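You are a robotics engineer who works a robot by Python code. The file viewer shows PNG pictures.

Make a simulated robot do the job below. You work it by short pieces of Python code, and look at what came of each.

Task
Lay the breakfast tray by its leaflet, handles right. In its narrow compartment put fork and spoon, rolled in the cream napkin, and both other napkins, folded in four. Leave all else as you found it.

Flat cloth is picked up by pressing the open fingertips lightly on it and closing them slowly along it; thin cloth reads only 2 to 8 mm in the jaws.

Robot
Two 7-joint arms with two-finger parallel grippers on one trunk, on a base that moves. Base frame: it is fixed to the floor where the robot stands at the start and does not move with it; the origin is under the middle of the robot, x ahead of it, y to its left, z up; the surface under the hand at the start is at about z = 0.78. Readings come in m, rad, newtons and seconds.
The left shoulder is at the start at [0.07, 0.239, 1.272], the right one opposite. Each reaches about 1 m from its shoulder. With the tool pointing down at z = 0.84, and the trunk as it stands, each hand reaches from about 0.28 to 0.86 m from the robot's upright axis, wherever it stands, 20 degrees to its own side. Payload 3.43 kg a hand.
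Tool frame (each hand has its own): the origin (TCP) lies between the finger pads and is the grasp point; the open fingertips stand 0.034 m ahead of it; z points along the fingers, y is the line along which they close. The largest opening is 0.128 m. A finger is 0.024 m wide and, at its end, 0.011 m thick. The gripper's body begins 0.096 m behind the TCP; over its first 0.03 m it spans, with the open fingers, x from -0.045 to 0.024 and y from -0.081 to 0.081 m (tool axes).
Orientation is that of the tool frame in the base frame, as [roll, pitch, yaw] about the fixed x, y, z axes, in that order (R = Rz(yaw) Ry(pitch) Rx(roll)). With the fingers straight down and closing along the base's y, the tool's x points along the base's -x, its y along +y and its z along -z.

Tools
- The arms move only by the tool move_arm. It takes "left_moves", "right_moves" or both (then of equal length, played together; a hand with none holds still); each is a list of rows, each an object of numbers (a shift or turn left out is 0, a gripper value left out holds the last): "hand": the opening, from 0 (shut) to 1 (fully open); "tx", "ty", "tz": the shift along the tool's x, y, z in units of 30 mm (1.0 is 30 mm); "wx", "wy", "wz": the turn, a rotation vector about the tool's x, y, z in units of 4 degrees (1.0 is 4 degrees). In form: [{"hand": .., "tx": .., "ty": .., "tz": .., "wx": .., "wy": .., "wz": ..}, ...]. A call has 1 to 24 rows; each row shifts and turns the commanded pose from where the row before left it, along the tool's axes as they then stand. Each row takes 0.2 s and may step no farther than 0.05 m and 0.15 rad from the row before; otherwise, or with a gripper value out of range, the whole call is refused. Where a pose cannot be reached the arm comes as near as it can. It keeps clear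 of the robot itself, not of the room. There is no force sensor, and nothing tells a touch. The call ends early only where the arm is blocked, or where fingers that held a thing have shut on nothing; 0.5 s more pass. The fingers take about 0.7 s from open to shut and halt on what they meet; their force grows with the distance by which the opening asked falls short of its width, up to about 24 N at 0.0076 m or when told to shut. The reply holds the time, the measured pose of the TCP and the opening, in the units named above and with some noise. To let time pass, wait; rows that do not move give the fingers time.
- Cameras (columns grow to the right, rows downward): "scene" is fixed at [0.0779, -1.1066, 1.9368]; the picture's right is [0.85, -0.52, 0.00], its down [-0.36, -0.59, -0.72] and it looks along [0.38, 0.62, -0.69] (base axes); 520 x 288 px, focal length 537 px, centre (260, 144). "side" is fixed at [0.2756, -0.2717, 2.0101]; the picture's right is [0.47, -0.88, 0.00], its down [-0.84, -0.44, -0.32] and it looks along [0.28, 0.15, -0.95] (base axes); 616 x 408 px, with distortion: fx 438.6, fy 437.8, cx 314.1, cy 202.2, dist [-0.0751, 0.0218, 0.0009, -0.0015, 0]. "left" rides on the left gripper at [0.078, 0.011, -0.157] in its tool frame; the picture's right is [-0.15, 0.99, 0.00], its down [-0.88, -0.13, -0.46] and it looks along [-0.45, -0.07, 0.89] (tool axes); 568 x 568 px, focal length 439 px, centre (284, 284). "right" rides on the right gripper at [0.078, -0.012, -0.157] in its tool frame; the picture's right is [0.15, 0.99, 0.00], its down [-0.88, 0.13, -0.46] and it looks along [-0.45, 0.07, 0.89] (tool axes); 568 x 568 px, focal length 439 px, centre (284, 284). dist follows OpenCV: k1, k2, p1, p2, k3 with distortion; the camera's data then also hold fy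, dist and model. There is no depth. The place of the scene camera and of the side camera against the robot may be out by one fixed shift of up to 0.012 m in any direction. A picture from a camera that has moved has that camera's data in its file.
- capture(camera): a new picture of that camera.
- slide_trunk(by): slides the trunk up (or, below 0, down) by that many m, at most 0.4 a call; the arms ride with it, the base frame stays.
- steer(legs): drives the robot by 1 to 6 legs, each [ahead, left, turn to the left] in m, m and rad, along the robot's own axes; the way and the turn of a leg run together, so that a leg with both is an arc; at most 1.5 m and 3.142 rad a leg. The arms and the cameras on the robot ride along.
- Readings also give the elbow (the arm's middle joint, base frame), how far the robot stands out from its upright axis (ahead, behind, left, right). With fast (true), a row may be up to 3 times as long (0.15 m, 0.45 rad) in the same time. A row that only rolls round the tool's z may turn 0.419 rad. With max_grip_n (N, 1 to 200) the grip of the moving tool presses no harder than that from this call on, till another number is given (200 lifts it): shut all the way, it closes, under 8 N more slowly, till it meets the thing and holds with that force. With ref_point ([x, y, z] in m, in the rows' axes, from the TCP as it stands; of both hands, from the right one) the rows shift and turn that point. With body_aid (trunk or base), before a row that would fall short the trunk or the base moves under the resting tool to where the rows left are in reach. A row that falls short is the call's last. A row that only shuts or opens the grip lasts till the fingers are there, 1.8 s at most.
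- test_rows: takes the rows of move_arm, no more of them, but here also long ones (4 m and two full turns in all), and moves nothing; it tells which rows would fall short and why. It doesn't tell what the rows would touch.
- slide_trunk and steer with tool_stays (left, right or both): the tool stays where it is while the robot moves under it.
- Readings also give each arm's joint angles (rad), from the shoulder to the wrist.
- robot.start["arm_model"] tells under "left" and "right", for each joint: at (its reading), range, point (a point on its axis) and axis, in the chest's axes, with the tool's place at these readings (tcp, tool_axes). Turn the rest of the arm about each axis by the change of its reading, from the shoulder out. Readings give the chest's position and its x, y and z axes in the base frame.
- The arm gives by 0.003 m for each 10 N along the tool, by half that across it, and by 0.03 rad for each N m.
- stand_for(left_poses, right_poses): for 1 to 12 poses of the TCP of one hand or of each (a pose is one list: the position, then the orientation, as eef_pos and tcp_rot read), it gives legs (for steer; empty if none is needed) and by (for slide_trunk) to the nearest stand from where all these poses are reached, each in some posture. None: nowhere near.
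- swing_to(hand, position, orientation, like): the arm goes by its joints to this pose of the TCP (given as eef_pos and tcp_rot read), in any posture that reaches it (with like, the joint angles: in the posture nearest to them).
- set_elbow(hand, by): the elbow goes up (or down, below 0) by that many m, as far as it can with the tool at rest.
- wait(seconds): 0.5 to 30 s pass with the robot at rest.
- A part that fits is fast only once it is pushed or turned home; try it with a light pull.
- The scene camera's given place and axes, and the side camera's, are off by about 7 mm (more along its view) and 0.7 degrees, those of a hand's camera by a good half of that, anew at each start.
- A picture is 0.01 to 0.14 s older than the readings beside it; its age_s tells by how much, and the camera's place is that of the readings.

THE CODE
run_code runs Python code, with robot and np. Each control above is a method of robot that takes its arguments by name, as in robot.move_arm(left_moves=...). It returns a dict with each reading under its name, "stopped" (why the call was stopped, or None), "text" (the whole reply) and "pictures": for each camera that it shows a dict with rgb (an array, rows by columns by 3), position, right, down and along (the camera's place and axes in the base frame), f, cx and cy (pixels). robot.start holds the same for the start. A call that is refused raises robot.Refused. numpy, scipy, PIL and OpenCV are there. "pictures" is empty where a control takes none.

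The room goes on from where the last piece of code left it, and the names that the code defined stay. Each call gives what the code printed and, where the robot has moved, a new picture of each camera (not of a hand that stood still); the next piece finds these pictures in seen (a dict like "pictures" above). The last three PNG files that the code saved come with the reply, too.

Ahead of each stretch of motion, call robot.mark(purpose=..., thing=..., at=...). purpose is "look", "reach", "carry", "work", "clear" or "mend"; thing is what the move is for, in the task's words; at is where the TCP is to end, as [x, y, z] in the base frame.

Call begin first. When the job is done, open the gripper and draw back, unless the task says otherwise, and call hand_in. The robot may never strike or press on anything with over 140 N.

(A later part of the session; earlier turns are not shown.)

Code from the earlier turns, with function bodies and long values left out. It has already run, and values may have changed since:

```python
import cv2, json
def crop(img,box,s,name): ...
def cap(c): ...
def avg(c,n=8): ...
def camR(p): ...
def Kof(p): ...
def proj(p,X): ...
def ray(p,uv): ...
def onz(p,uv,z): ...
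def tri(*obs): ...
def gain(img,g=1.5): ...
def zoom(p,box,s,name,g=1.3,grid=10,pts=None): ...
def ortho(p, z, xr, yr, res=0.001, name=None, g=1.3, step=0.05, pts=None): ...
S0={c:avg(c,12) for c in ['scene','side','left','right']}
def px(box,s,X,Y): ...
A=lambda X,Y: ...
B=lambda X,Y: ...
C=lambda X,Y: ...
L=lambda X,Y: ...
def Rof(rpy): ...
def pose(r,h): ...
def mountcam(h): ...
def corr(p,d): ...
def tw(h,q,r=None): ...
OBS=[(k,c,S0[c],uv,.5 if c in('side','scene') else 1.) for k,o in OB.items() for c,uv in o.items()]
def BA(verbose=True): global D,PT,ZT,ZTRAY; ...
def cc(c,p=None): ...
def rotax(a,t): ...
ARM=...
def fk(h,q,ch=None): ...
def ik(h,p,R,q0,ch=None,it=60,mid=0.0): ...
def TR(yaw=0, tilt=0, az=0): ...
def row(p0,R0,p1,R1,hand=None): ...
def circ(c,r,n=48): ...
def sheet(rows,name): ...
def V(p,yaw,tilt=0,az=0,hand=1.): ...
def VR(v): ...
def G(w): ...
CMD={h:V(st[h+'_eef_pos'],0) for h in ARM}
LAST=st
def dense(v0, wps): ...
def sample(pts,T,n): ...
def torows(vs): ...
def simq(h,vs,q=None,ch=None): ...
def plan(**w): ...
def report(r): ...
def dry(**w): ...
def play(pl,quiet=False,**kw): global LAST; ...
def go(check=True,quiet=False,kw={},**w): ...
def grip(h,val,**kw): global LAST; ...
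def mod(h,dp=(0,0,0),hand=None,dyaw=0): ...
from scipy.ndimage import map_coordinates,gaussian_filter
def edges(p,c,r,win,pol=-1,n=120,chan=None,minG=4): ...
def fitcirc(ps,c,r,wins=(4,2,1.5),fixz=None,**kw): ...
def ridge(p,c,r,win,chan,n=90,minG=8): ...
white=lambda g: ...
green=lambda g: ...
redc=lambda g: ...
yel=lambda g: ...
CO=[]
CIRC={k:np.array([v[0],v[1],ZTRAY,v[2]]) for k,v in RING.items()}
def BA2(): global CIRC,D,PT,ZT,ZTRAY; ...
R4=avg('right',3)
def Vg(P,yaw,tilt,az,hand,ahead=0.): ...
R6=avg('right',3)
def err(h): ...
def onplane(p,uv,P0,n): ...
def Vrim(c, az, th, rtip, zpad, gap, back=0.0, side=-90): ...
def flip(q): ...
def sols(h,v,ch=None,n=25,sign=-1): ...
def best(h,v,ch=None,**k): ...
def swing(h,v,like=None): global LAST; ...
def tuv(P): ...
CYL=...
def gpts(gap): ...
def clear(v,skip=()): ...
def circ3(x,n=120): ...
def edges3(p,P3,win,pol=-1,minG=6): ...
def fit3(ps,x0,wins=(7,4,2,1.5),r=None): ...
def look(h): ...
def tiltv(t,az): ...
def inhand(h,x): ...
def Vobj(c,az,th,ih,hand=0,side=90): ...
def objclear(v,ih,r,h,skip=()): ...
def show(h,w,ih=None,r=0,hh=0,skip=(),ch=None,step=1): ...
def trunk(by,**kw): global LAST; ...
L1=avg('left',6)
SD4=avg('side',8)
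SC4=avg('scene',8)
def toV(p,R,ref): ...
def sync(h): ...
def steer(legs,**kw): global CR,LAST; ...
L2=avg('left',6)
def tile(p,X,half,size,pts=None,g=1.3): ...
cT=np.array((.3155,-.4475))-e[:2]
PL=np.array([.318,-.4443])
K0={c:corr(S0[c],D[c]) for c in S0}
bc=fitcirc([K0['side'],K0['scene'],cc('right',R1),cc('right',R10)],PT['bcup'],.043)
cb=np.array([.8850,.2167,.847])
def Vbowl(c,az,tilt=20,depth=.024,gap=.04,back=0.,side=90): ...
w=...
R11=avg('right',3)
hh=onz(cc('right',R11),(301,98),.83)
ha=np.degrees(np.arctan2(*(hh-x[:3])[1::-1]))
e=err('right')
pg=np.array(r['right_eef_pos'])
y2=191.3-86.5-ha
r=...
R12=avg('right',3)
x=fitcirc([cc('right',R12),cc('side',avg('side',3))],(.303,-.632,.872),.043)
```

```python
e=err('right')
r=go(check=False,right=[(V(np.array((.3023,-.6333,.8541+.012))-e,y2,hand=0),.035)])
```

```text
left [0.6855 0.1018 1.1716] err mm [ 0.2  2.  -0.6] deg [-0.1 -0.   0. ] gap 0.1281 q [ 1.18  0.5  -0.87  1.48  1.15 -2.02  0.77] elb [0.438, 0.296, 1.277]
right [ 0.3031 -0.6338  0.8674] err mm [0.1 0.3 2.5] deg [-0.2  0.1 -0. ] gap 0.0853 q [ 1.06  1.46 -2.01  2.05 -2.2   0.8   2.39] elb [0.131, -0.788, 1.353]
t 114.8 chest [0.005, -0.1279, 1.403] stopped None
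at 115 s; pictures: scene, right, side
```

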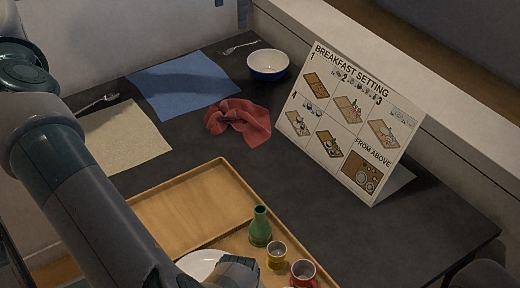

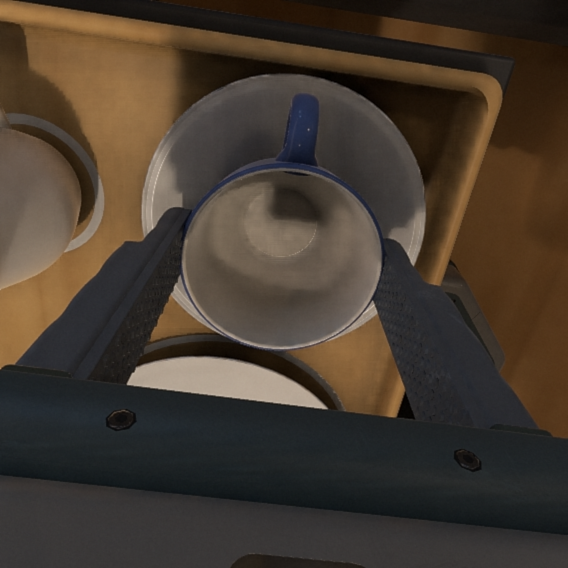

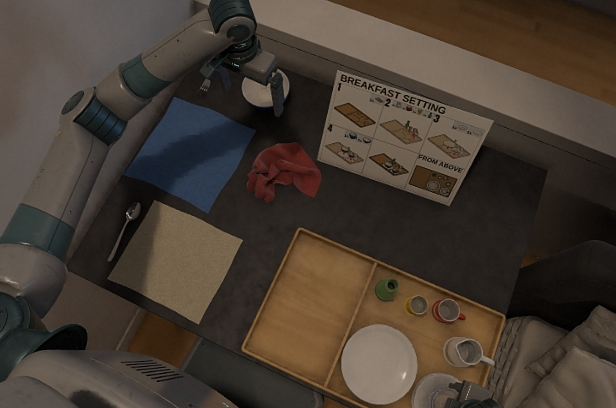

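```python
robot.mark(purpose='clear',thing='blue cup',at=[.31,-.64,.99])
r=grip('right',G(.104))
robot.mark(purpose='reach',thing='bowl',at=[.81,.213,.856])
r=go(right=[(mod('right',(0,0,.07)),.15,.02),(V((.33,-.64,1.0),y2+10,hand=.8),.2)],left=[(Vbowl(cb,3,back=.10),.24,.03),(Vbowl(cb,3,back=.045),.15)])
L3=avg('left',3); x=fitcirc([cc('left',L3),cc('left',L1),cc('side',SD4),cc('scene',SC4)],cb,.074)
zoom(cc('left',L3),(0,0,568,400),2,'a.png',grid=20,pts=proj(cc('left',L3),circ(x[:3],x[3])))
```

```text
gap 0.1044 None
left [0.7934 0.2142 0.8987] err mm [-0.7  2.3  0. ] deg [-0.1  0.2  0.1] gap 0.0401 q [ 0.88  0.48 -0.86  0.99  0.76 -1.17  1.97] elb [0.384, 0.29, 1.169]
right [ 0.3293 -0.6387  1.002 ] err mm [-0.7  1.3  2. ] deg [-0.   0.2 -0.1] gap 0.1044 q [ 1.22  1.64 -1.78  2.22 -1.91  1.13  2.01] elb [0.07, -0.795, 1.395]
t 118.6 chest [0.0043, -0.1275, 1.4017] stopped None
[0.8839 0.2172 0.8475 0.0743] [72, 120, 120, 120] med 0.27
at 119 s; pictures: scene, right, left, side, a.png
```

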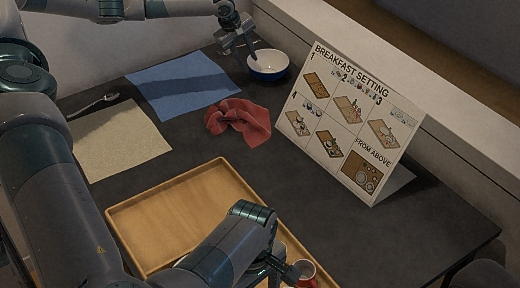

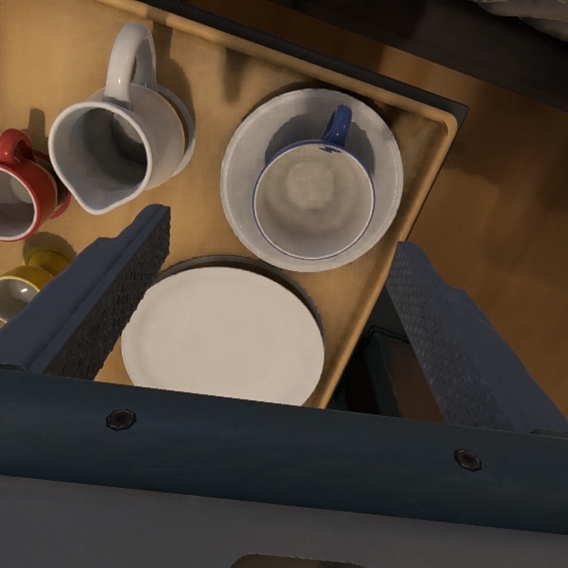

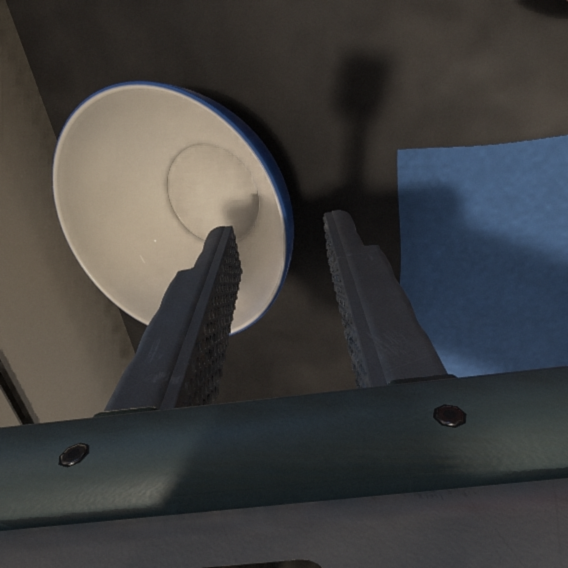

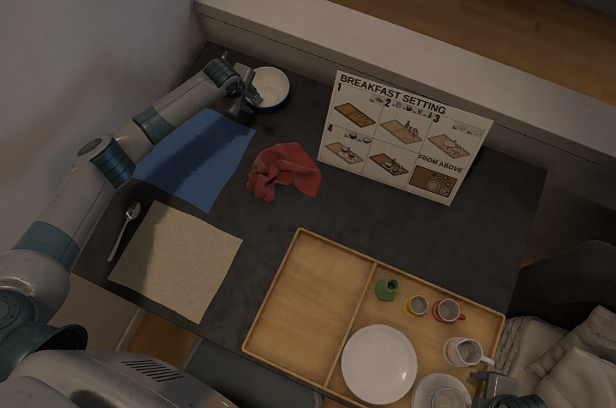

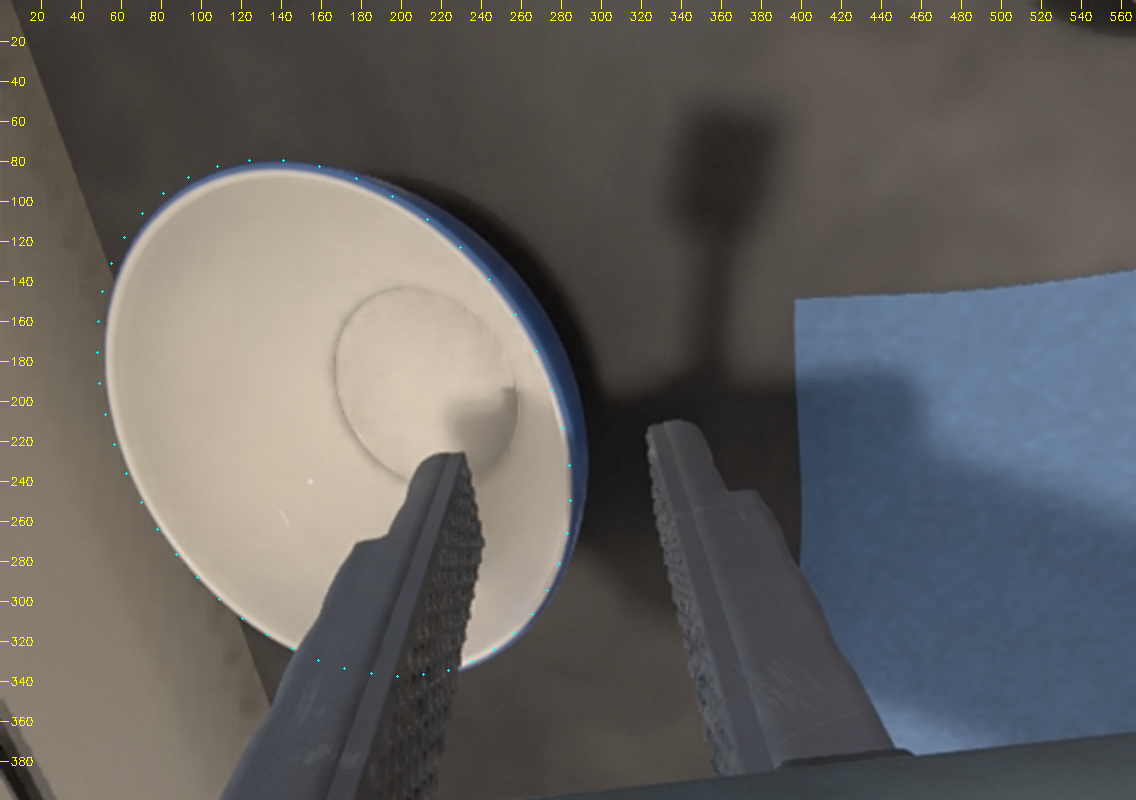

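```python
e=err('left'); cb=np.array([.8842,.2170,.847])
r=go(check=False,quiet=True,left=[(Vbowl(cb-e,3,tilt=16,gap=.03),.1)])
r=grip('left',0); report(r)
robot.mark(purpose='carry',thing='bowl',at=[.32,-.37,.87])
r=go(left=[(mod('left',(-.012,0,.05)),.1)])
ps=look('left'); x=fit3(ps,np.r_[cb+[-.012,0,.05],.0742,0,0],wins=(4,3,2,1.5)); IH=inhand('left',x); print(IH)
sheet([[tile(p,x[:3],hf,450,circ3(x,40)) for p,hf in zip(ps,(190,45,45))]],'a.png')
```

```text
gap 0.0103 None
left [0.8086 0.2128 0.8565] err mm [-1.5  2.  -0.1] deg [-0.1  0.1  0.1] gap 0.0103 q [ 0.95  0.34 -0.85  0.63  0.8  -1.08  1.8 ] elb [0.417, 0.235, 1.179]
right [ 0.3295 -0.6392  1.0018] err mm [-0.5  0.8  1.8] deg [-0.   0.2 -0.2] gap 0.1044 q [ 1.22  1.64 -1.78  2.22 -1.91  1.13  2.01] elb [0.07, -0.795, 1.395]
t 121.2 chest [0.0044, -0.1277, 1.4017] stopped None
left [0.7967 0.2131 0.9062] err mm [-1.4  2.3 -0.4] deg [-0.1  0.1  0.1] gap 0.0101 q [ 0.93  0.46 -0.88  0.92  0.82 -1.22  1.93] elb [0.4, 0.28, 1.183]
right [ 0.3298 -0.6391  1.0017] err mm [-0.2  0.9  1.7] deg [-0.   0.2 -0.2] gap 0.1044 q [ 1.22  1.64 -1.78  2.22 -1.91  1.13  2.  ] elb [0.07, -0.795, 1.395]
t 123.4 chest [0.0051, -0.1273, 1.4015] stopped None
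[0.8758 0.2185 0.8925 0.0742 0.005  0.0306] [84, 80, 105] med 0.25 tilt 1.8 toward -9.0
(array([-0.00121597, -0.07245195,  0.03493948]), array([ 0.00868187, -0.30306809, -0.95292936]))
at 123 s; pictures: scene, left, side, a.png
```

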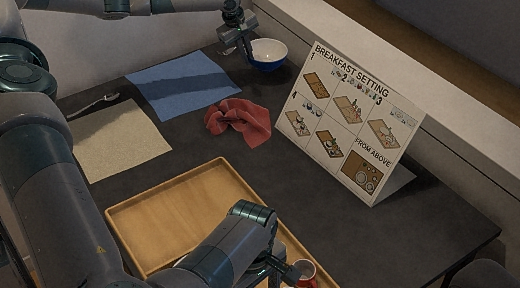

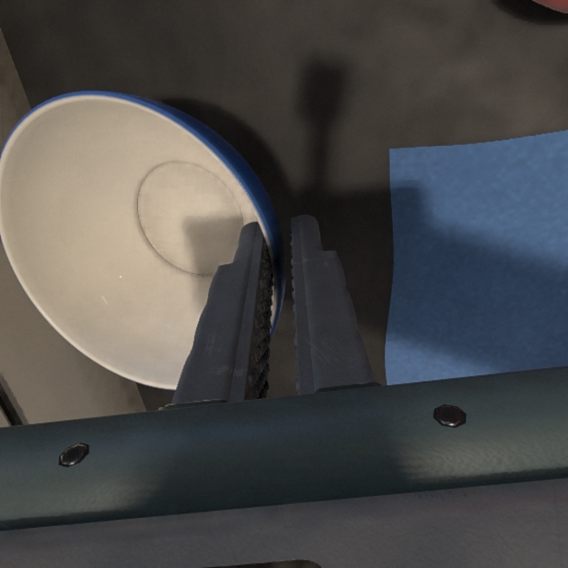

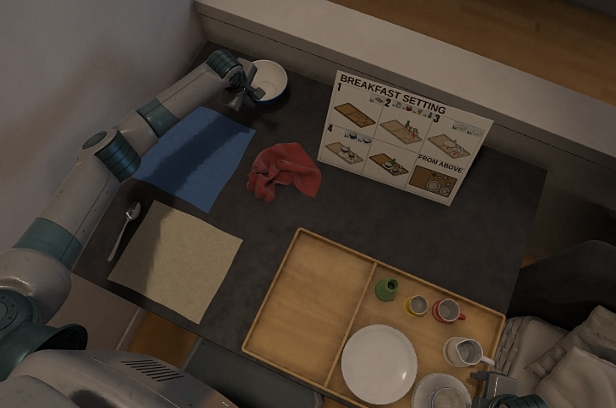

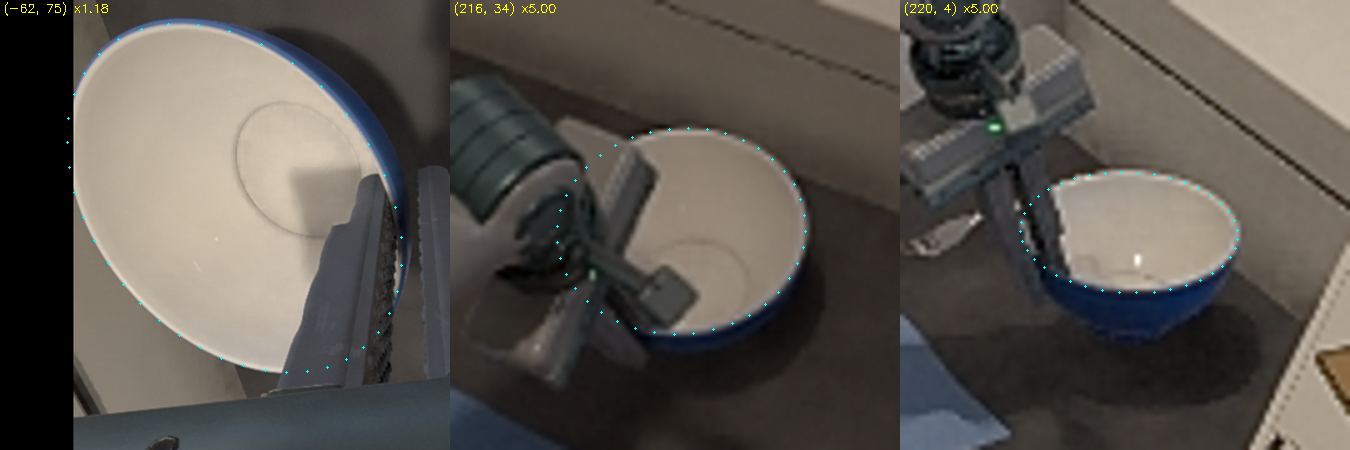

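```python
TB=90-17.6
w=[(Vobj((.76,.19,.95),-8,TB,IH),.2,.08),(Vobj((.40,-.17,.95),-60,TB,IH),.23,.1),(Vobj((.318,-.444,.935),-80,TB,IH),.2,.03),(Vobj((.318,-.444,.88),-80,TB,IH),.12)]
show('left',w,IH,.075,.069,step=4)
r=go(left=w)
ps=look('left'); p,R=pose(LAST,'left'); x=fit3(ps,np.r_[p+R@IH[0],.0742,0,0],wins=(2,1.5)); IH=inhand('left',x); print(IH)
print(fitcirc([ps[0]],(*PL,.8065),.1,fixz=.8065,wins=(3,2)),fitcirc([ps[1]],(*PL,.8065),.1,fixz=.8065,wins=(1.5,1.5)))
```

```text
[0.8  0.21 0.91] [ 0.9  0.4 -0.9  0.9  0.8 -1.2  1.9] 0.0 elb [0.41 0.27 1.18] ('wall', 278.4) ('rim3', 375)
[0.66 0.17 0.96] [ 0.7  0.7 -0.9  1.7  0.9 -1.4  2.1] 0.0 elb [0.31 0.38 1.17] ('rim3', 284.7) ('rim3', 261)
[0.53 0.05 0.96] [ 0.7  0.7 -1.   2.1  0.8 -1.5  2.1] 0.0 elb [0.29 0.37 1.14] ('rim3', 166.7) ('rim3', 93)
[ 0.4  -0.07  0.96] [ 0.6  0.5 -1.2  2.3  0.7 -1.6  2.1] 0.0 elb [0.3  0.31 1.1 ] ('rim3', 118.9) ('rim3', 71)
[ 0.33 -0.22  0.95] [ 0.6  0.2 -1.4  2.2  0.6 -1.7  2. ] 0.0 elb [0.33 0.17 1.06] ('rim4', 154.1) ('rim4', 69)
[ 0.3  -0.36  0.94] [ 0.7 -0.1 -1.5  1.9  0.6 -1.6  1.9] 0.0 elb [0.33 0.03 1.07] ('plate', 98.3) ('plate', 51)
left [ 0.3027 -0.3642  0.8921] err mm [-0.3  1.6  0.7] deg [ 0.4 -0.2  0. ] gap 0.0101 q [ 0.61 -0.1  -1.53  1.77  0.53 -1.54  1.87] elb [0.315, 0.039, 1.057]
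right [ 0.3298 -0.6393  1.0017] err mm [-0.2  0.7  1.7] deg [-0.   0.2 -0.1] gap 0.1044 q [ 1.22  1.63 -1.78  2.22 -1.91  1.13  2.01] elb [0.072, -0.795, 1.394]
t 128.3 chest [0.0032, -0.1301, 1.4019] stopped None
[ 0.3154 -0.4409  0.8841  0.0725  0.0097 -0.0135] [86, 58, 23] med 0.25 tilt 1.0 toward -144.0
(array([ 0.0008579 , -0.07186474,  0.03075227]), array([ 0.00994054, -0.30390694, -0.95264986]))
[ 0.3164 -0.4443  0.8065  0.0985] [58] med 0.2
[ 0.3174 -0.4441  0.8065  0.0998] [107] med 0.01
[ 0.31644666 -0.44427733  0.8065      0.0984628 ] [ 0.31736549 -0.44413887  0.8065      0.09977136]
at 128 s; pictures: scene, left, side
```

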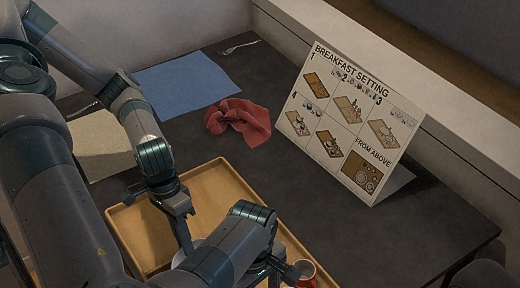

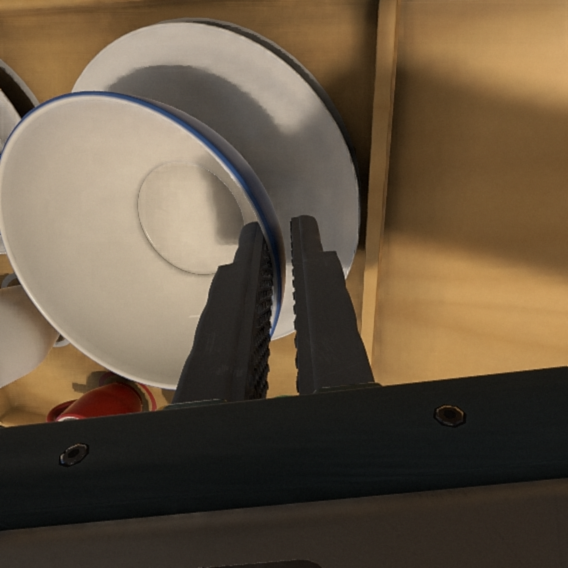

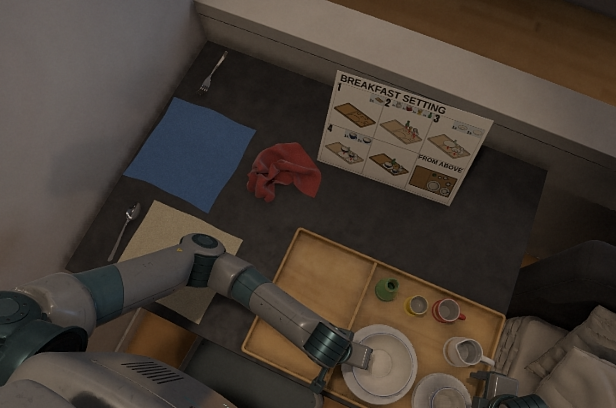

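```python
SD5=avg('side',8); SC5=avg('scene',8)
r=go(check=False,left=[(mod('left',(-.0003,-.0025,-.021)),.035)])
```

```text
left [ 0.3019 -0.3668  0.871 ] err mm [-0.8  1.5  0.6] deg [ 0.1 -0.3  0. ] gap 0.0101 q [ 0.59 -0.09 -1.54  1.72  0.51 -1.49  1.85] elb [0.307, 0.041, 1.051]
right [ 0.3296 -0.6394  1.0016] err mm [-0.4  0.6  1.6] deg [-0.   0.2 -0.2] gap 0.1044 q [ 1.22  1.63 -1.78  2.22 -1.91  1.13  2.01] elb [0.072, -0.795, 1.394]
t 129.5 chest [0.0032, -0.1301, 1.4019] stopped None
at 130 s; pictures: scene, left, side
```

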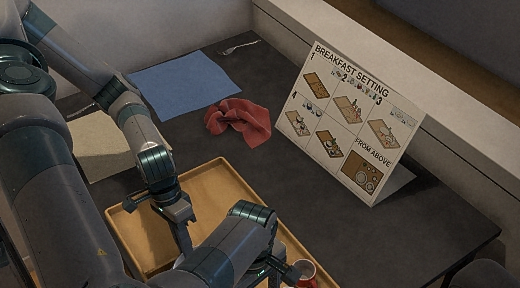

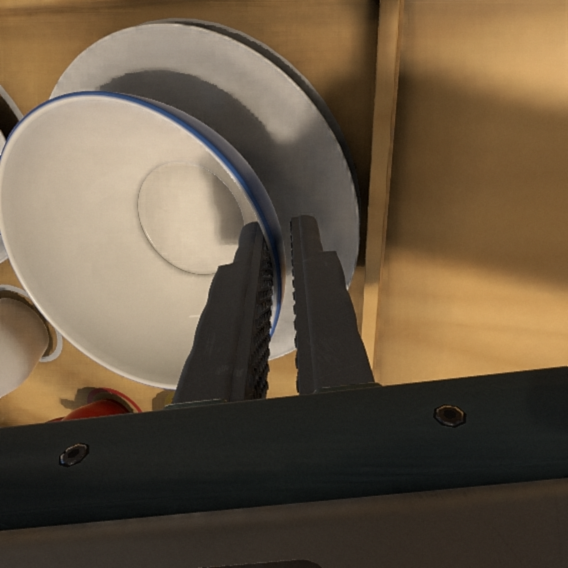

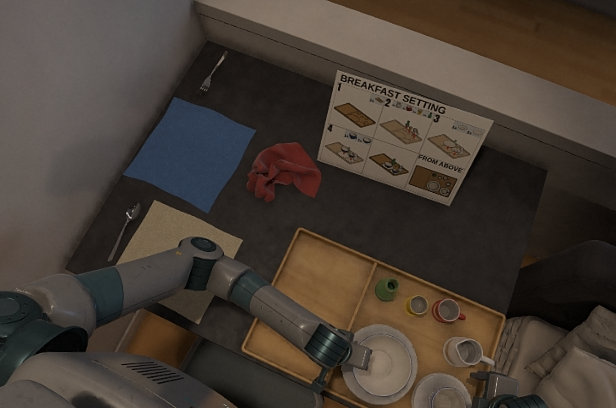

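```python
r=go(check=False,left=[(mod('left',(0,0,-.0025)),.02)])
robot.mark(purpose='clear',thing='bowl',at=[.3,-.33,.95])
r=go(check=False,left=[(mod('left',hand=G(.032)),.05)])
ps=look('left'); x=fit3(ps,np.r_[.3175,-.4445,.859,.0742,0,0],wins=(2,1.5))
ortho(cc('side',SD5),0.781,(0.1,1.05),(-0.15,0.55),0.0008,'c.png',g=1.6)
```

```text
left [ 0.3022 -0.3669  0.8692] err mm [-0.5  1.4  1.3] deg [-0.2 -0.3  0. ] gap 0.0101 q [ 0.59 -0.09 -1.54  1.72  0.51 -1.48  1.85] elb [0.306, 0.042, 1.05]
right [ 0.3297 -0.6393  1.0017] err mm [-0.3  0.7  1.7] deg [-0.   0.2 -0.2] gap 0.1044 q [ 1.22  1.63 -1.78  2.22 -1.91  1.13  2.01] elb [0.072, -0.795, 1.394]
t 130.1 chest [0.0032, -0.13, 1.4019] stopped None
left [ 0.3023 -0.3665  0.869 ] err mm [-0.4  1.8  1.1] deg [ 0.1 -0.1 -0.1] gap 0.0315 q [ 0.59 -0.09 -1.54  1.72  0.51 -1.49  1.85] elb [0.306, 0.041, 1.051]
right [ 0.3296 -0.6392  1.0017] err mm [-0.4  0.8  1.7] deg [-0.   0.2 -0.2] gap 0.1044 q [ 1.22  1.63 -1.78  2.22 -1.91  1.13  2.01] elb [0.072, -0.795, 1.394]
t 131.4 chest [0.003, -0.1298, 1.4019] stopped None
[ 0.3155 -0.4439  0.8608  0.0728 -0.003  -0.0117] [89, 82, 15] med 0.24 tilt 0.7 toward 166.0
at 131 s; pictures: scene, left, side, c.png
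```

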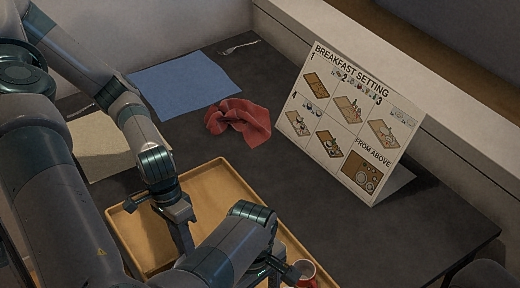

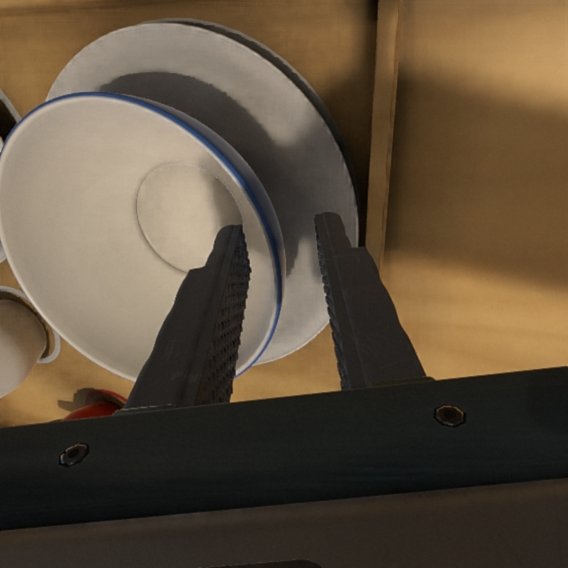

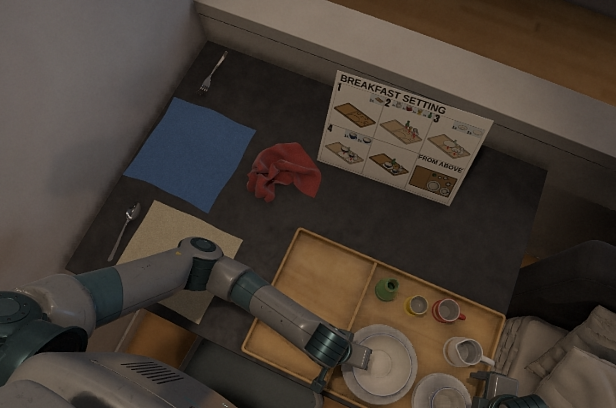

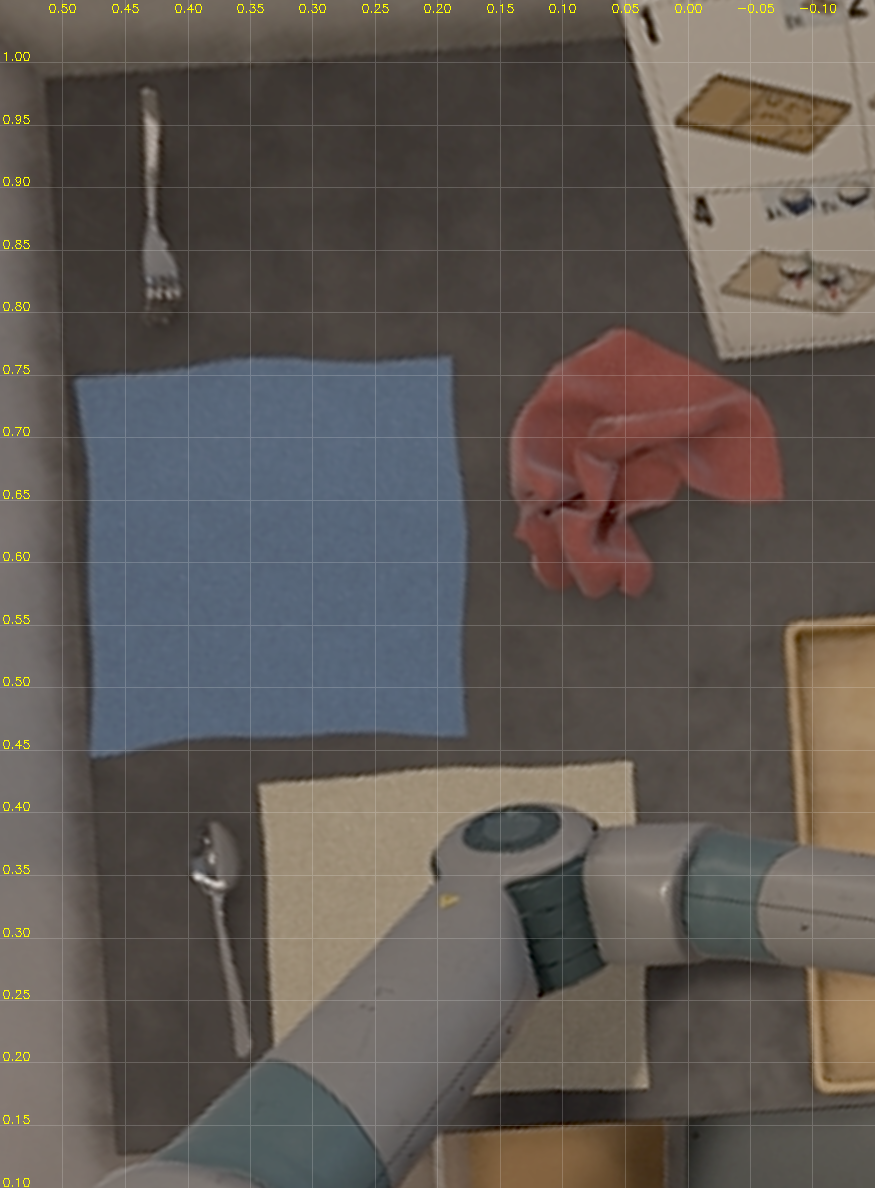

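```python
def subpix(p,uv,w=5):
    g=gaussian_filter(p['rgb'].astype(np.float32).max(2),.7); c=np.array([[uv]],np.float32)
    cv2.cornerSubPix(g,c,(w,w),(-1,-1),(3,50,.01)); return tuple(c[0,0].astype(float))
for p,lst in[(L1,[('bFR',(262,202)),('bFL',(506,154)),('rC',(27,140)),('lBL',(95,225))]),(L2,[('bFR',(364,188)),('rC',(131,125)),('lBL',(192,211))]),(L3,[('bFR',(397.5,149.5))])]:
    for k,uv in lst:
        s=subpix(p,uv); print(k,np.round(s,1),(proj(cc('left',p),PT[k])-s).round(1)); OBS.append((k,'left',p,s,1.))
for p in(L1,L2,L3):
    e=edges(cc('left',p),CIRC['bowl'][:3],CIRC['bowl'][3],7,minG=8); CO.append(('bowl','left',p,e[::3],1))
for k,uv in[('cFR',(188,212))]: OBS.append((k,'right',R4,subpix(R4,uv),1.5))
for k,uv in[('cFR',(242,51)),('cNR',(82,320))]: OBS.append((k,'right',R6,subpix(R6,uv),1.))
BA2()
for k in['bFL','bFR','bNL','bNR','cFL','cFR','cNR','rC']: print(k,PT[k].round(4),[(o[1],(proj(cc(o[1],o[2]),PT[k])-o[3]).round(1).tolist()) for o in OBS if o[0]==k and o[1] in('left','right')])
K0={c:corr(S0[c],D[c]) for c in S0}
sheet([[tile(cc('side',SD4),np.array([.3,.37,.78]),38,500,g=1.8),tile(cc('scene',SC4),np.array([.3,.37,.78]),36,500),tile(cc('scene',SC5),np.array([.89,.425,.78]),30,500)]],'a.png')
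sheet([[tile(cc('left',L1),np.array([.68,.04,.79]),110,700),tile(cc('left',L2),np.array([.68,.04,.79]),110,700)]],'b.png')
```

```text
bFR [262.3 202.4] [-1.2 -1.2]
bFL [505.6 154.3] [-0.9 -1.9]
rC [ 25.9 139.8] [-2.6 -0.2]
lBL [ 94.6 223.1] [-0.2 -0.1]
bFR [361.9 187.9] [ 0.2 -1.3]
rC [129.7 124.4] [-1.8 -0.9]
lBL [191.5 209.8] [ 0.  -0.5]
bFR [397.2 149.4] [-3.1 -3.6]
Rp side 0.05; Rs side 0.04; Rj side 0.08; Rg side 0.06; Ry side 0.08; Rr side 0.03; Rp side 0.04; Rs side 0.06; Rj side 0.05; Rg side 0.05; Ry side 0.07; Rr side 0.03; Rp scene 0.09; Rg scene 0.04; Ry scene 0.07; Rr scene 0.04; Rp right 0.09; Rs right 0.06; Rj right 0.26; Rg right 0.17; Ry right 0.14; Rr right 0.08; Rp right 0.13; Rs right 0.11; Ry right 0.1; Rr right 0.07; saucer side 0.15; saucer scene 0.12; saucer right 0.32; saucer right 0.29; plate side 0.1; plate scene 0.12; plate right 0.22; bowl side 0.06; bowl scene 0.14; bowl left 0.21; bowl left 0.13; bowl left 0.16; bowl left 0.42; 
cost 40.42820963100134 ZT 0.778 tray 0.7848
side [ 0.0009  0.0059 -0.0031  0.002  -0.0016  0.0009]
scene [-0.0046  0.0104  0.0051  0.0017  0.0089  0.0111]
left [ 0.0005  0.0022  0.0062 -0.0063 -0.0071  0.0086]
right [ 0.0001 -0.0007 -0.0009  0.003  -0.0034  0.0081]
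Rg [ 0.5011 -0.3801  0.7848  0.0283]
Rj [ 0.4424 -0.6222  0.7848  0.0366]
Rp [ 0.315  -0.4478  0.7848  0.0975]
Rr [ 0.5224 -0.5442  0.7848  0.0284]
Rs [ 0.3025 -0.6313  0.7848  0.0724]
Ry [ 0.4968 -0.4657  0.7848  0.0243]
bowl [0.883  0.2181 0.8472 0.0736]
plate [ 0.8547 -0.5736  0.7982  0.1006]
saucer [ 0.6723 -0.2193  0.7984  0.0753]
bFL [0.7459 0.4936 0.7799] [('left', [-0.3, 0.2])]
bFR [0.7638 0.191  0.7801] [('left', [0.0, -0.0]), ('left', [-1.0, -0.6]), ('left', [0.4, -0.1]), ('left', [-0.5, -0.1])]
bNL [0.4428 0.4782 0.7796] []
bNR [0.4615 0.1782 0.7802] []
cFL [0.4207 0.3438 0.78  ] []
cFR [0.4408 0.0448 0.7798] [('right', [0.8, -0.2]), ('right', [-0.3, 0.3])]
cNR [0.1796 0.0311 0.7799] [('right', [-0.3, 0.1])]
rC [ 0.6511 -0.0756  0.7797] [('left', [-0.3, 0.1]), ('left', [0.2, 0.0])]
at 131 s; pictures: a.png, b.png
```

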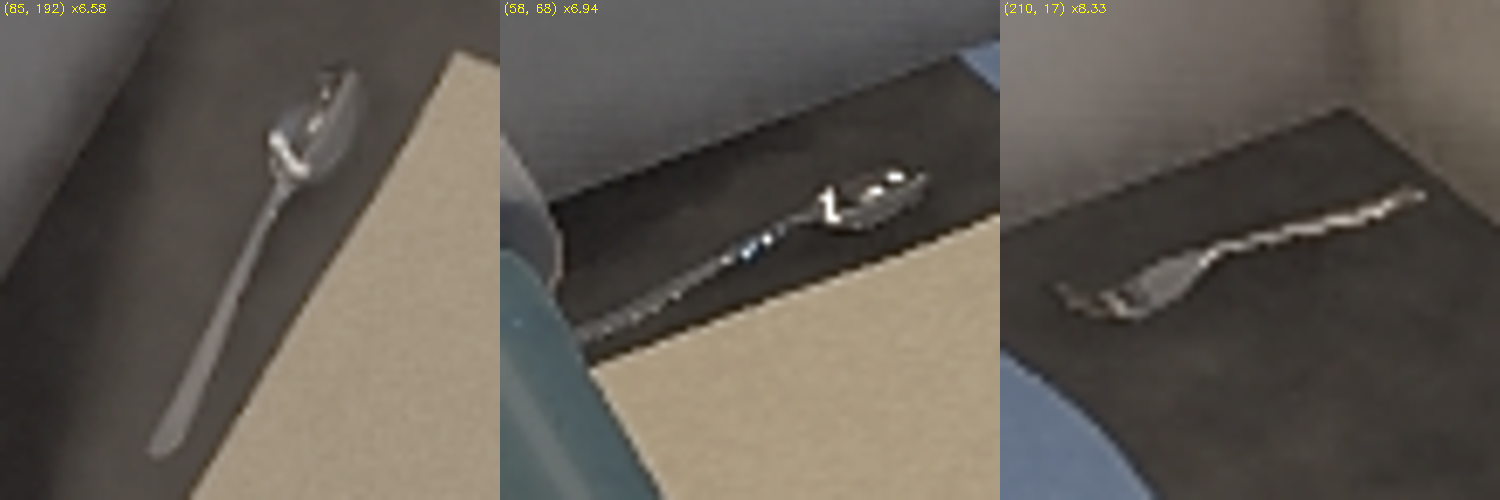

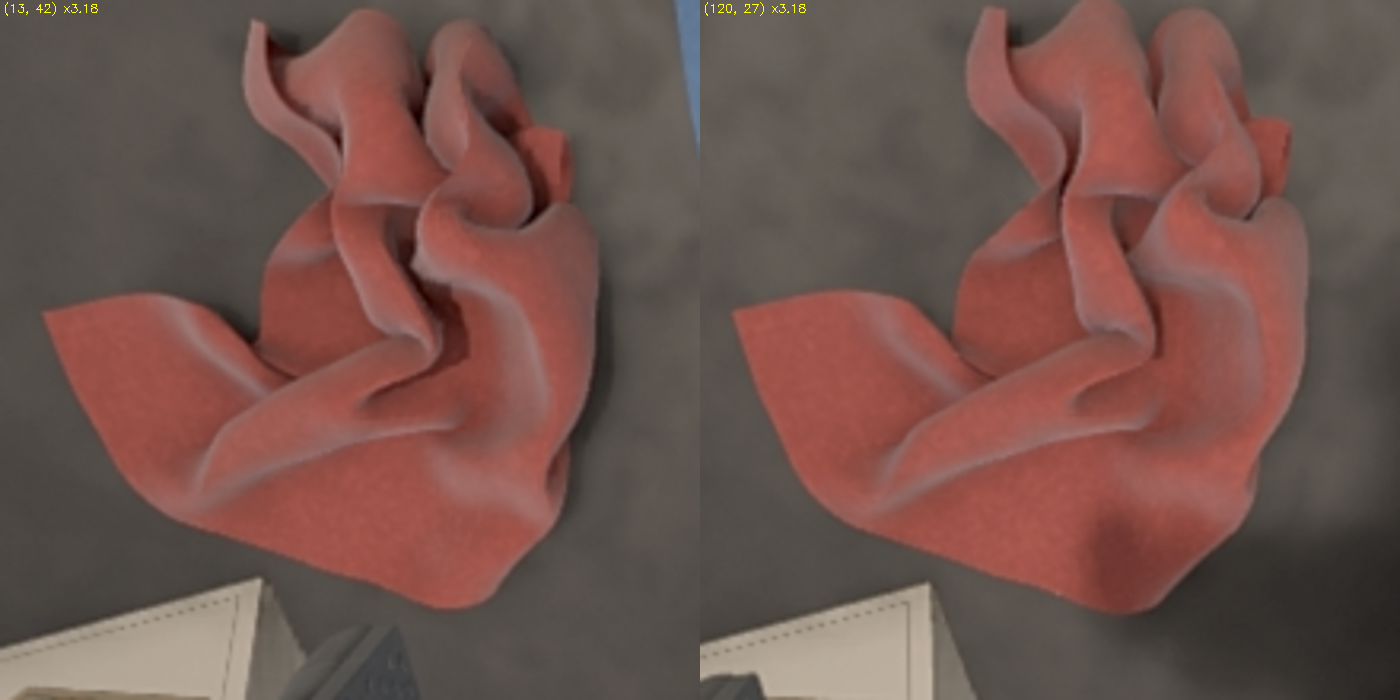

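```python
sd,sc=cc('side',SD4),cc('scene',SC4)
for nm,a,b in[('neck',(280,195),(310,215)),('tip',(348,72),(427,178))]:
    print(nm,tri((sd,px((85,192),6.58,*a)),(sc,px((58,68),6.94,*b))))
print('end',onz(sd,px((85,192),6.58,158,456),.781))
print('fork end',tri((cc('left',L1),(450,323)),(cc('scene',SC5),px((210,17),8.33,424,192))))
print('fork neck',tri((cc('left',L2),(546,252)),(cc('scene',SC5),px((210,17),8.33,222,247))))
print('fork tip',tri((cc('left',L2),(553,181)),(cc('scene',SC5),px((210,17),8.33,68,297))))
CYL['bowl']=(.3165,-.444,.074,.861); CYL['bcup']=(.303,-.633,.044,.854); CYL.pop('bh')
v=CMD['left'].copy(); v[:3]-=VR(v)[:,2]*.07
wl=[(v,.14,.03),(V((.34,-.1,.95),10,hand=.3),.24,.1),(V((.305,.368,.93),8.5,hand=.3),.24,.04),(V((.305,.368,.86),8.5,hand=.3),.15)]
show('left',wl,step=2)
wr=[(V((.38,-.56,1.2),180,15,180,hand=.5),.24)]
show('right',wr,step=3); dry(left=wl,right=wr)
```

```text
neck (array([0.32816602, 0.3662035 , 0.79863186]), [array([ 0.5, -0.4]), array([-0.6,  0.1])])
tip (array([0.39002174, 0.37822783, 0.78845365]), [array([ 0.3, -0.2]), array([-0.3,  0. ])])
end [0.20412043 0.35455272 0.781     ]
fork end (array([0.98234331, 0.43604421, 0.77726448]), [array([0. , 0.6]), array([-0.2,  0.1])])
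fork neck (array([0.87454779, 0.42490666, 0.79173534]), [array([ 0.6, -3.2]), array([ 1. , -0.5])])
fork tip (array([0.78475289, 0.41662582, 0.79753234]), [array([-1.1,  2.3]), array([-0.7,  0.1])])
[ 0.3  -0.37  0.87] [ 0.6 -0.1 -1.5  1.7  0.5 -1.5  1.8] 0.0 elb [0.31 0.04 1.05] ('bowl', -15.6) 
[ 0.3  -0.35  0.92] [ 0.6 -0.1 -1.5  1.9  0.6 -1.6  1.9] 0.0 elb [0.32 0.05 1.06] ('bowl', 36.1) 
[ 0.31 -0.27  0.94] [ 0.7  0.  -1.5  2.   0.7 -1.7  1.9] 0.0 elb [0.34 0.1  1.07] ('bowl', 83.7) 
[ 0.33 -0.18  0.94] [ 0.7  0.2 -1.4  2.1  0.8 -1.8  1.9] 0.0 elb [0.35 0.17 1.08] ('rim3', 113.4) 
[ 0.33 -0.09  0.95] [ 0.7  0.4 -1.4  2.3  0.8 -1.9  1.8] 0.0 elb [0.34 0.24 1.1 ] ('rim3', 108.2) 
[0.33 0.   0.95] [ 0.7  0.6 -1.4  2.4  0.8 -1.8  1.8] 0.0 elb [0.31 0.34 1.13] ('rim3', 121.9) 
[0.33 0.1  0.94] [ 0.7  0.9 -1.4  2.4  0.8 -1.6  1.6] 0.0 elb [0.26 0.43 1.18] ('rim3', 184.4) 
[0.32 0.19 0.94] [ 0.6  1.2 -1.3  2.4  0.9 -1.4  1.4] 0.0 elb [0.19 0.49 1.25] ('wall', 261.0) 
[0.31 0.28 0.93] [ 0.6  1.4 -1.3  2.3  0.9 -1.2  1.2] 0.0 elb [0.14 0.53 1.32] ('wall', 169.2) 
[0.31 0.36 0.92] [ 0.6  1.5 -1.4  2.2  1.  -1.   1. ] 0.0 elb [0.1  0.54 1.36] ('wall', 86.3) 
[0.3  0.37 0.86] [ 0.5  1.4 -1.4  2.   0.9 -0.9  1. ] 0.0 elb [0.12 0.53 1.33] ('wall', 79.5) 
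[ 0.33 -0.64  1.  ] [ 1.2  1.6 -1.8  2.2 -1.9  1.1  2. ] 0.0 elb [ 0.07 -0.8   1.39] ('jug', 81.9) 
[ 0.34 -0.62  1.06] [ 1.3  1.6 -1.7  2.2 -1.7  1.4  1.6] 0.0 elb [ 0.09 -0.8   1.39] ('jug', 137.9) 
[ 0.36 -0.59  1.12] [ 1.4  1.5 -1.6  2.2 -1.6  1.6  1.3] 0.0 elb [ 0.13 -0.79  1.39] ('jug', 200.8) 
[ 0.38 -0.57  1.18] [ 1.5  1.4 -1.5  2.2 -1.4  1.8  0.9] 0.0 elb [ 0.17 -0.79  1.4 ] ('jug', 262.2) 
left rows 20 ik err 0.0 qend [ 0.51  1.43 -1.41  2.03  0.94 -0.88  0.97] elbow [0.12 0.53 1.33] elb y 0.04 0.54 z 1.05
right rows 20 ik err 0.0 qend [ 1.55  1.37 -1.46  2.18 -1.33  1.82  0.84] elbow [ 0.19 -0.78  1.4 ] elb y -0.8 -0.78 z 1.39
every row is in reach
at 131 s; pictures: scene, side
```

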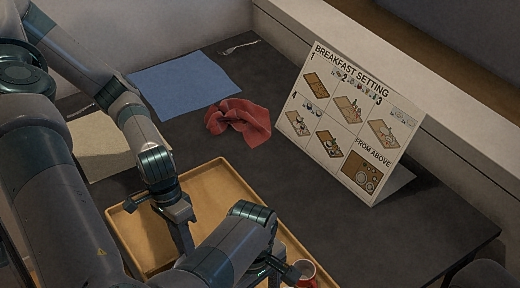

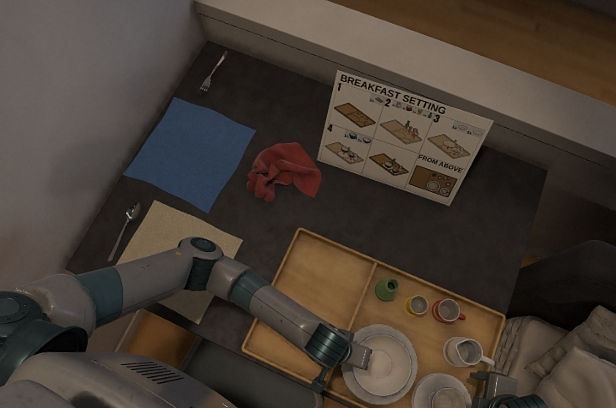

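```python
def chest(): return np.array(LAST['chest position'])
def wallgap(P): return .475+.066*P[...,0]-P[...,1]
def family(h,v,ch=None,sign=-1,q0=None):
    ch=chest() if ch is None else ch
    s=sols(h,v,ch,n=10,sign=sign) if q0 is None else [ik(h,v[:3],VR(v),q0,ch)[0]]
    out=[]
    for q_ in s[:4]:
        for sg in(-1,1):
            q=q_.copy(); prev=None
            for i in range(60):
                x,Rx,P,Ax=fk(h,q,ch); J=np.r_[np.cross(Ax,x-P).T,Ax.T]; nv=np.linalg.svd(J)[2][-1]
                nv=nv*sg if prev is None else nv*np.sign(nv@prev); prev=nv
                q2,e=ik(h,v[:3],VR(v),q+.1*nv,ch,it=8)
                if e>1e-3 or np.linalg.norm(q2-q)<.02: break
                q=q2; out.append(q)
    return np.array(out)
def margin(h,Q): r_=ARM[h]['rng']; return np.minimum(Q-r_[:,0],r_[:,1]-Q).min(-1)
def listfam(h,v,ch=None,**k):
    ch=chest() if ch is None else ch; Fm=family(h,v,ch,**k)
    if not len(Fm): print('none'); return Fm
    E=np.array([fk(h,q,ch)[2][3] for q in Fm]); o=np.argsort(E[:,2]); last=None
    for i in o:
        if last is None or np.linalg.norm(E[i]-last)>.07: print(Fm[i].round(2),'m',margin(h,Fm[i]).round(2),'elb',E[i].round(2),'wall',wallgap(E[i]).round(2)); last=E[i]
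    return Fm
def jpath(h,q1,q2,ch=None,n=8):
    for t in np.linspace(0,1,n):
        x,R,P,_=fk(h,q1+(q2-q1)*t,chest() if ch is None else ch); print(x.round(2),R[:,2].round(2),'wr',P[5].round(2),'elb',P[3].round(2),'wall',wallgap(P[3]).round(2),clear(toV(x,R,CMD[h]))[:2])
vS=V((.305,.364,.87),7.3,hand=.3)
Fm=listfam('left',vS)
```

```text
[-0.22  0.27  0.55  2.06  0.37 -1.99 -0.23] m 0.02 elb [0.01 0.24 1.  ] wall 0.23
[-0.3   0.42  0.43  2.06  0.53 -1.89 -0.02] m 0.12 elb [-0.02  0.3   1.03] wall 0.17
[-0.38  0.59  0.31  2.06  0.66 -1.77  0.17] m 0.24 elb [-0.03  0.36  1.06] wall 0.12
[-0.44  0.78  0.18  2.06  0.78 -1.61  0.35] m 0.4 elb [-0.03  0.42  1.12] wall 0.06
[-0.47  0.96  0.04  2.06  0.86 -1.44  0.51] m 0.45 elb [-0.01  0.46  1.17] wall 0.01
[-0.45  1.15 -0.14  2.06  0.92 -1.26  0.66] m 0.45 elb [0.02 0.5  1.23] wall -0.02
[-0.29  1.32 -0.44  2.06  0.94 -1.08  0.8 ] m 0.45 elb [0.06 0.52 1.28] wall -0.04
[ 0.46  1.44 -1.34  2.06  0.94 -0.9   0.95] m 0.45 elb [0.11 0.53 1.33] wall -0.05
[ 1.52  1.37 -2.55  2.06  0.9  -0.73  1.14] m 0.02 elb [0.17 0.53 1.37] wall -0.04
at 131 s; pictures: none, as the robot has not moved
```

```python
v=CMD['left'].copy(); v[:3]-=VR(v)[:,2]*.06
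v1=V((.31,-.27,.98),10,10,-80,.28)
wl=[(v,.14,.03),(v1,.24)]
Q,E,EL=simq('left',plan(left=wl)['left']); q1=Q[-1]
vS=V((.305,.364,.885),7.3,hand=.28)
q2,e=ik('left',vS[:3],VR(vS),[-.38,.59,.31,2.06,.66,-1.77,.17],chest()); print(q2.round(2),e)
jpath('left',q1,q2)
vs=sample(*dense(vS,[(V((.305,.364,.816),7.3),.2),(V((.305,.364,.86),7.3),.2),(V((.305,.13,.86),3),.2),(V((.305,.13,.818),3),.2)]),10)
Q,E,EL=simq('left',vs,q2); print(np.c_[Q,E*1e3,EL].round(2))
```

```text
[-0.37  0.6   0.33  2.09  0.69 -1.8   0.18] 7.602199873350477e-07
[ 0.31 -0.27  0.98] [ 0.03 -0.17 -0.98] wr [ 0.3  -0.23  1.21] elb [0.35 0.08 1.08] wall 0.42 ('bowl', 114.1)
[ 0.34 -0.24  0.97] [-0.05 -0.26 -0.96] wr [ 0.35 -0.18  1.2 ] elb [0.31 0.12 1.04] wall 0.38 ('bowl', 129.8)
[ 0.37 -0.18  0.95] [-0.08 -0.33 -0.94] wr [ 0.39 -0.11  1.17] elb [0.25 0.16 1.02] wall 0.33 ('rim3', 123.6)
[ 0.39 -0.1   0.92] [-0.07 -0.35 -0.93] wr [ 0.41 -0.02  1.14] elb [0.2 0.2 1. ] wall 0.29 ('rim3', 70.6)
[0.4  0.   0.89] [-0.05 -0.33 -0.94] wr [0.41 0.08 1.11] elb [0.14 0.24 1.  ] wall 0.24 ('rim3', 75.9)
[0.38 0.12 0.87] [-0.02 -0.26 -0.97] wr [0.39 0.18 1.09] elb [0.08 0.28 1.01] wall 0.2 ('rim3', 172.0)
[0.35 0.24 0.86] [-0.01 -0.15 -0.99] wr [0.35 0.28 1.1 ] elb [0.02 0.32 1.03] wall 0.15 ('wall', 182.2)
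[0.3  0.36 0.89] [ 0. -0. -1.] wr [0.31 0.36 1.12] elb [-0.03  0.36  1.07] wall 0.11 ('wall', 84.3)
[[-0.37  0.6   0.33  2.09  0.69 -1.8   0.18  0.   -0.03  0.36  1.07]
 [-0.38  0.58  0.3   2.04  0.65 -1.74  0.16  0.   -0.03  0.35  1.06]
 [-0.37  0.56  0.27  1.98  0.62 -1.69  0.13  0.   -0.03  0.35  1.06]
 [-0.37  0.56  0.26  1.97  0.61 -1.67  0.13  0.07 -0.03  0.35  1.06]
 [-0.37  0.57  0.28  2.06  0.64 -1.76  0.17  0.01 -0.03  0.35  1.06]
 [-0.36  0.53  0.2   2.13  0.58 -1.8   0.23  0.01 -0.03  0.33  1.05]
 [-0.33  0.48  0.11  2.19  0.51 -1.84  0.29  0.01 -0.02  0.31  1.03]
 [-0.31  0.43  0.02  2.24  0.44 -1.88  0.34  0.01 -0.02  0.29  1.02]
 [-0.28  0.38 -0.08  2.27  0.36 -1.92  0.38  0.01 -0.01  0.27  1.01]
 [-0.25  0.32 -0.18  2.28  0.28 -1.96  0.42  0.01 -0.    0.24  1.  ]
 [-0.27  0.31 -0.2   2.17  0.25 -1.83  0.4   0.02 -0.01  0.24  1.  ]]
at 131 s; pictures: none, as the robot has not moved
```

```python
r=go(left=wl,right=[(V((.38,-.58,1.15),170,15,180,hand=.5),.24)],quiet=True)
RB=avg('right',3); SD6=avg('side',4)
robot.mark(purpose='reach',thing='spoon',at=[.305,.364,.815])
r=swing('left',vS,q2)
L4=avg('left',3)
ortho(cc('left',L4),.788,(.16,.46),(.28,.46),.0004,'a.png',step=.02)
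```

```text
left [0.3051 0.3641 0.885 ] err mm [0.1 0.1 0. ] deg [-0.1  0.2  0.2] gap 0.0344 q [-0.38  0.61  0.32  2.1   0.7  -1.8   0.2 ] elb [-0.03, 0.367, 1.071]
right [ 0.3804 -0.5771  1.1514] err mm [0.4 2.9 1.4] deg [-0.2  0.1  0.2] gap 0.0643 q [ 1.53  1.4  -1.6   2.16 -1.43  1.72  0.94] elb [0.173, -0.783, 1.398]
t 139.6 chest [0.0024, -0.1266, 1.4024] stopped None
at 140 s; pictures: scene, right, left, side, a.png
```

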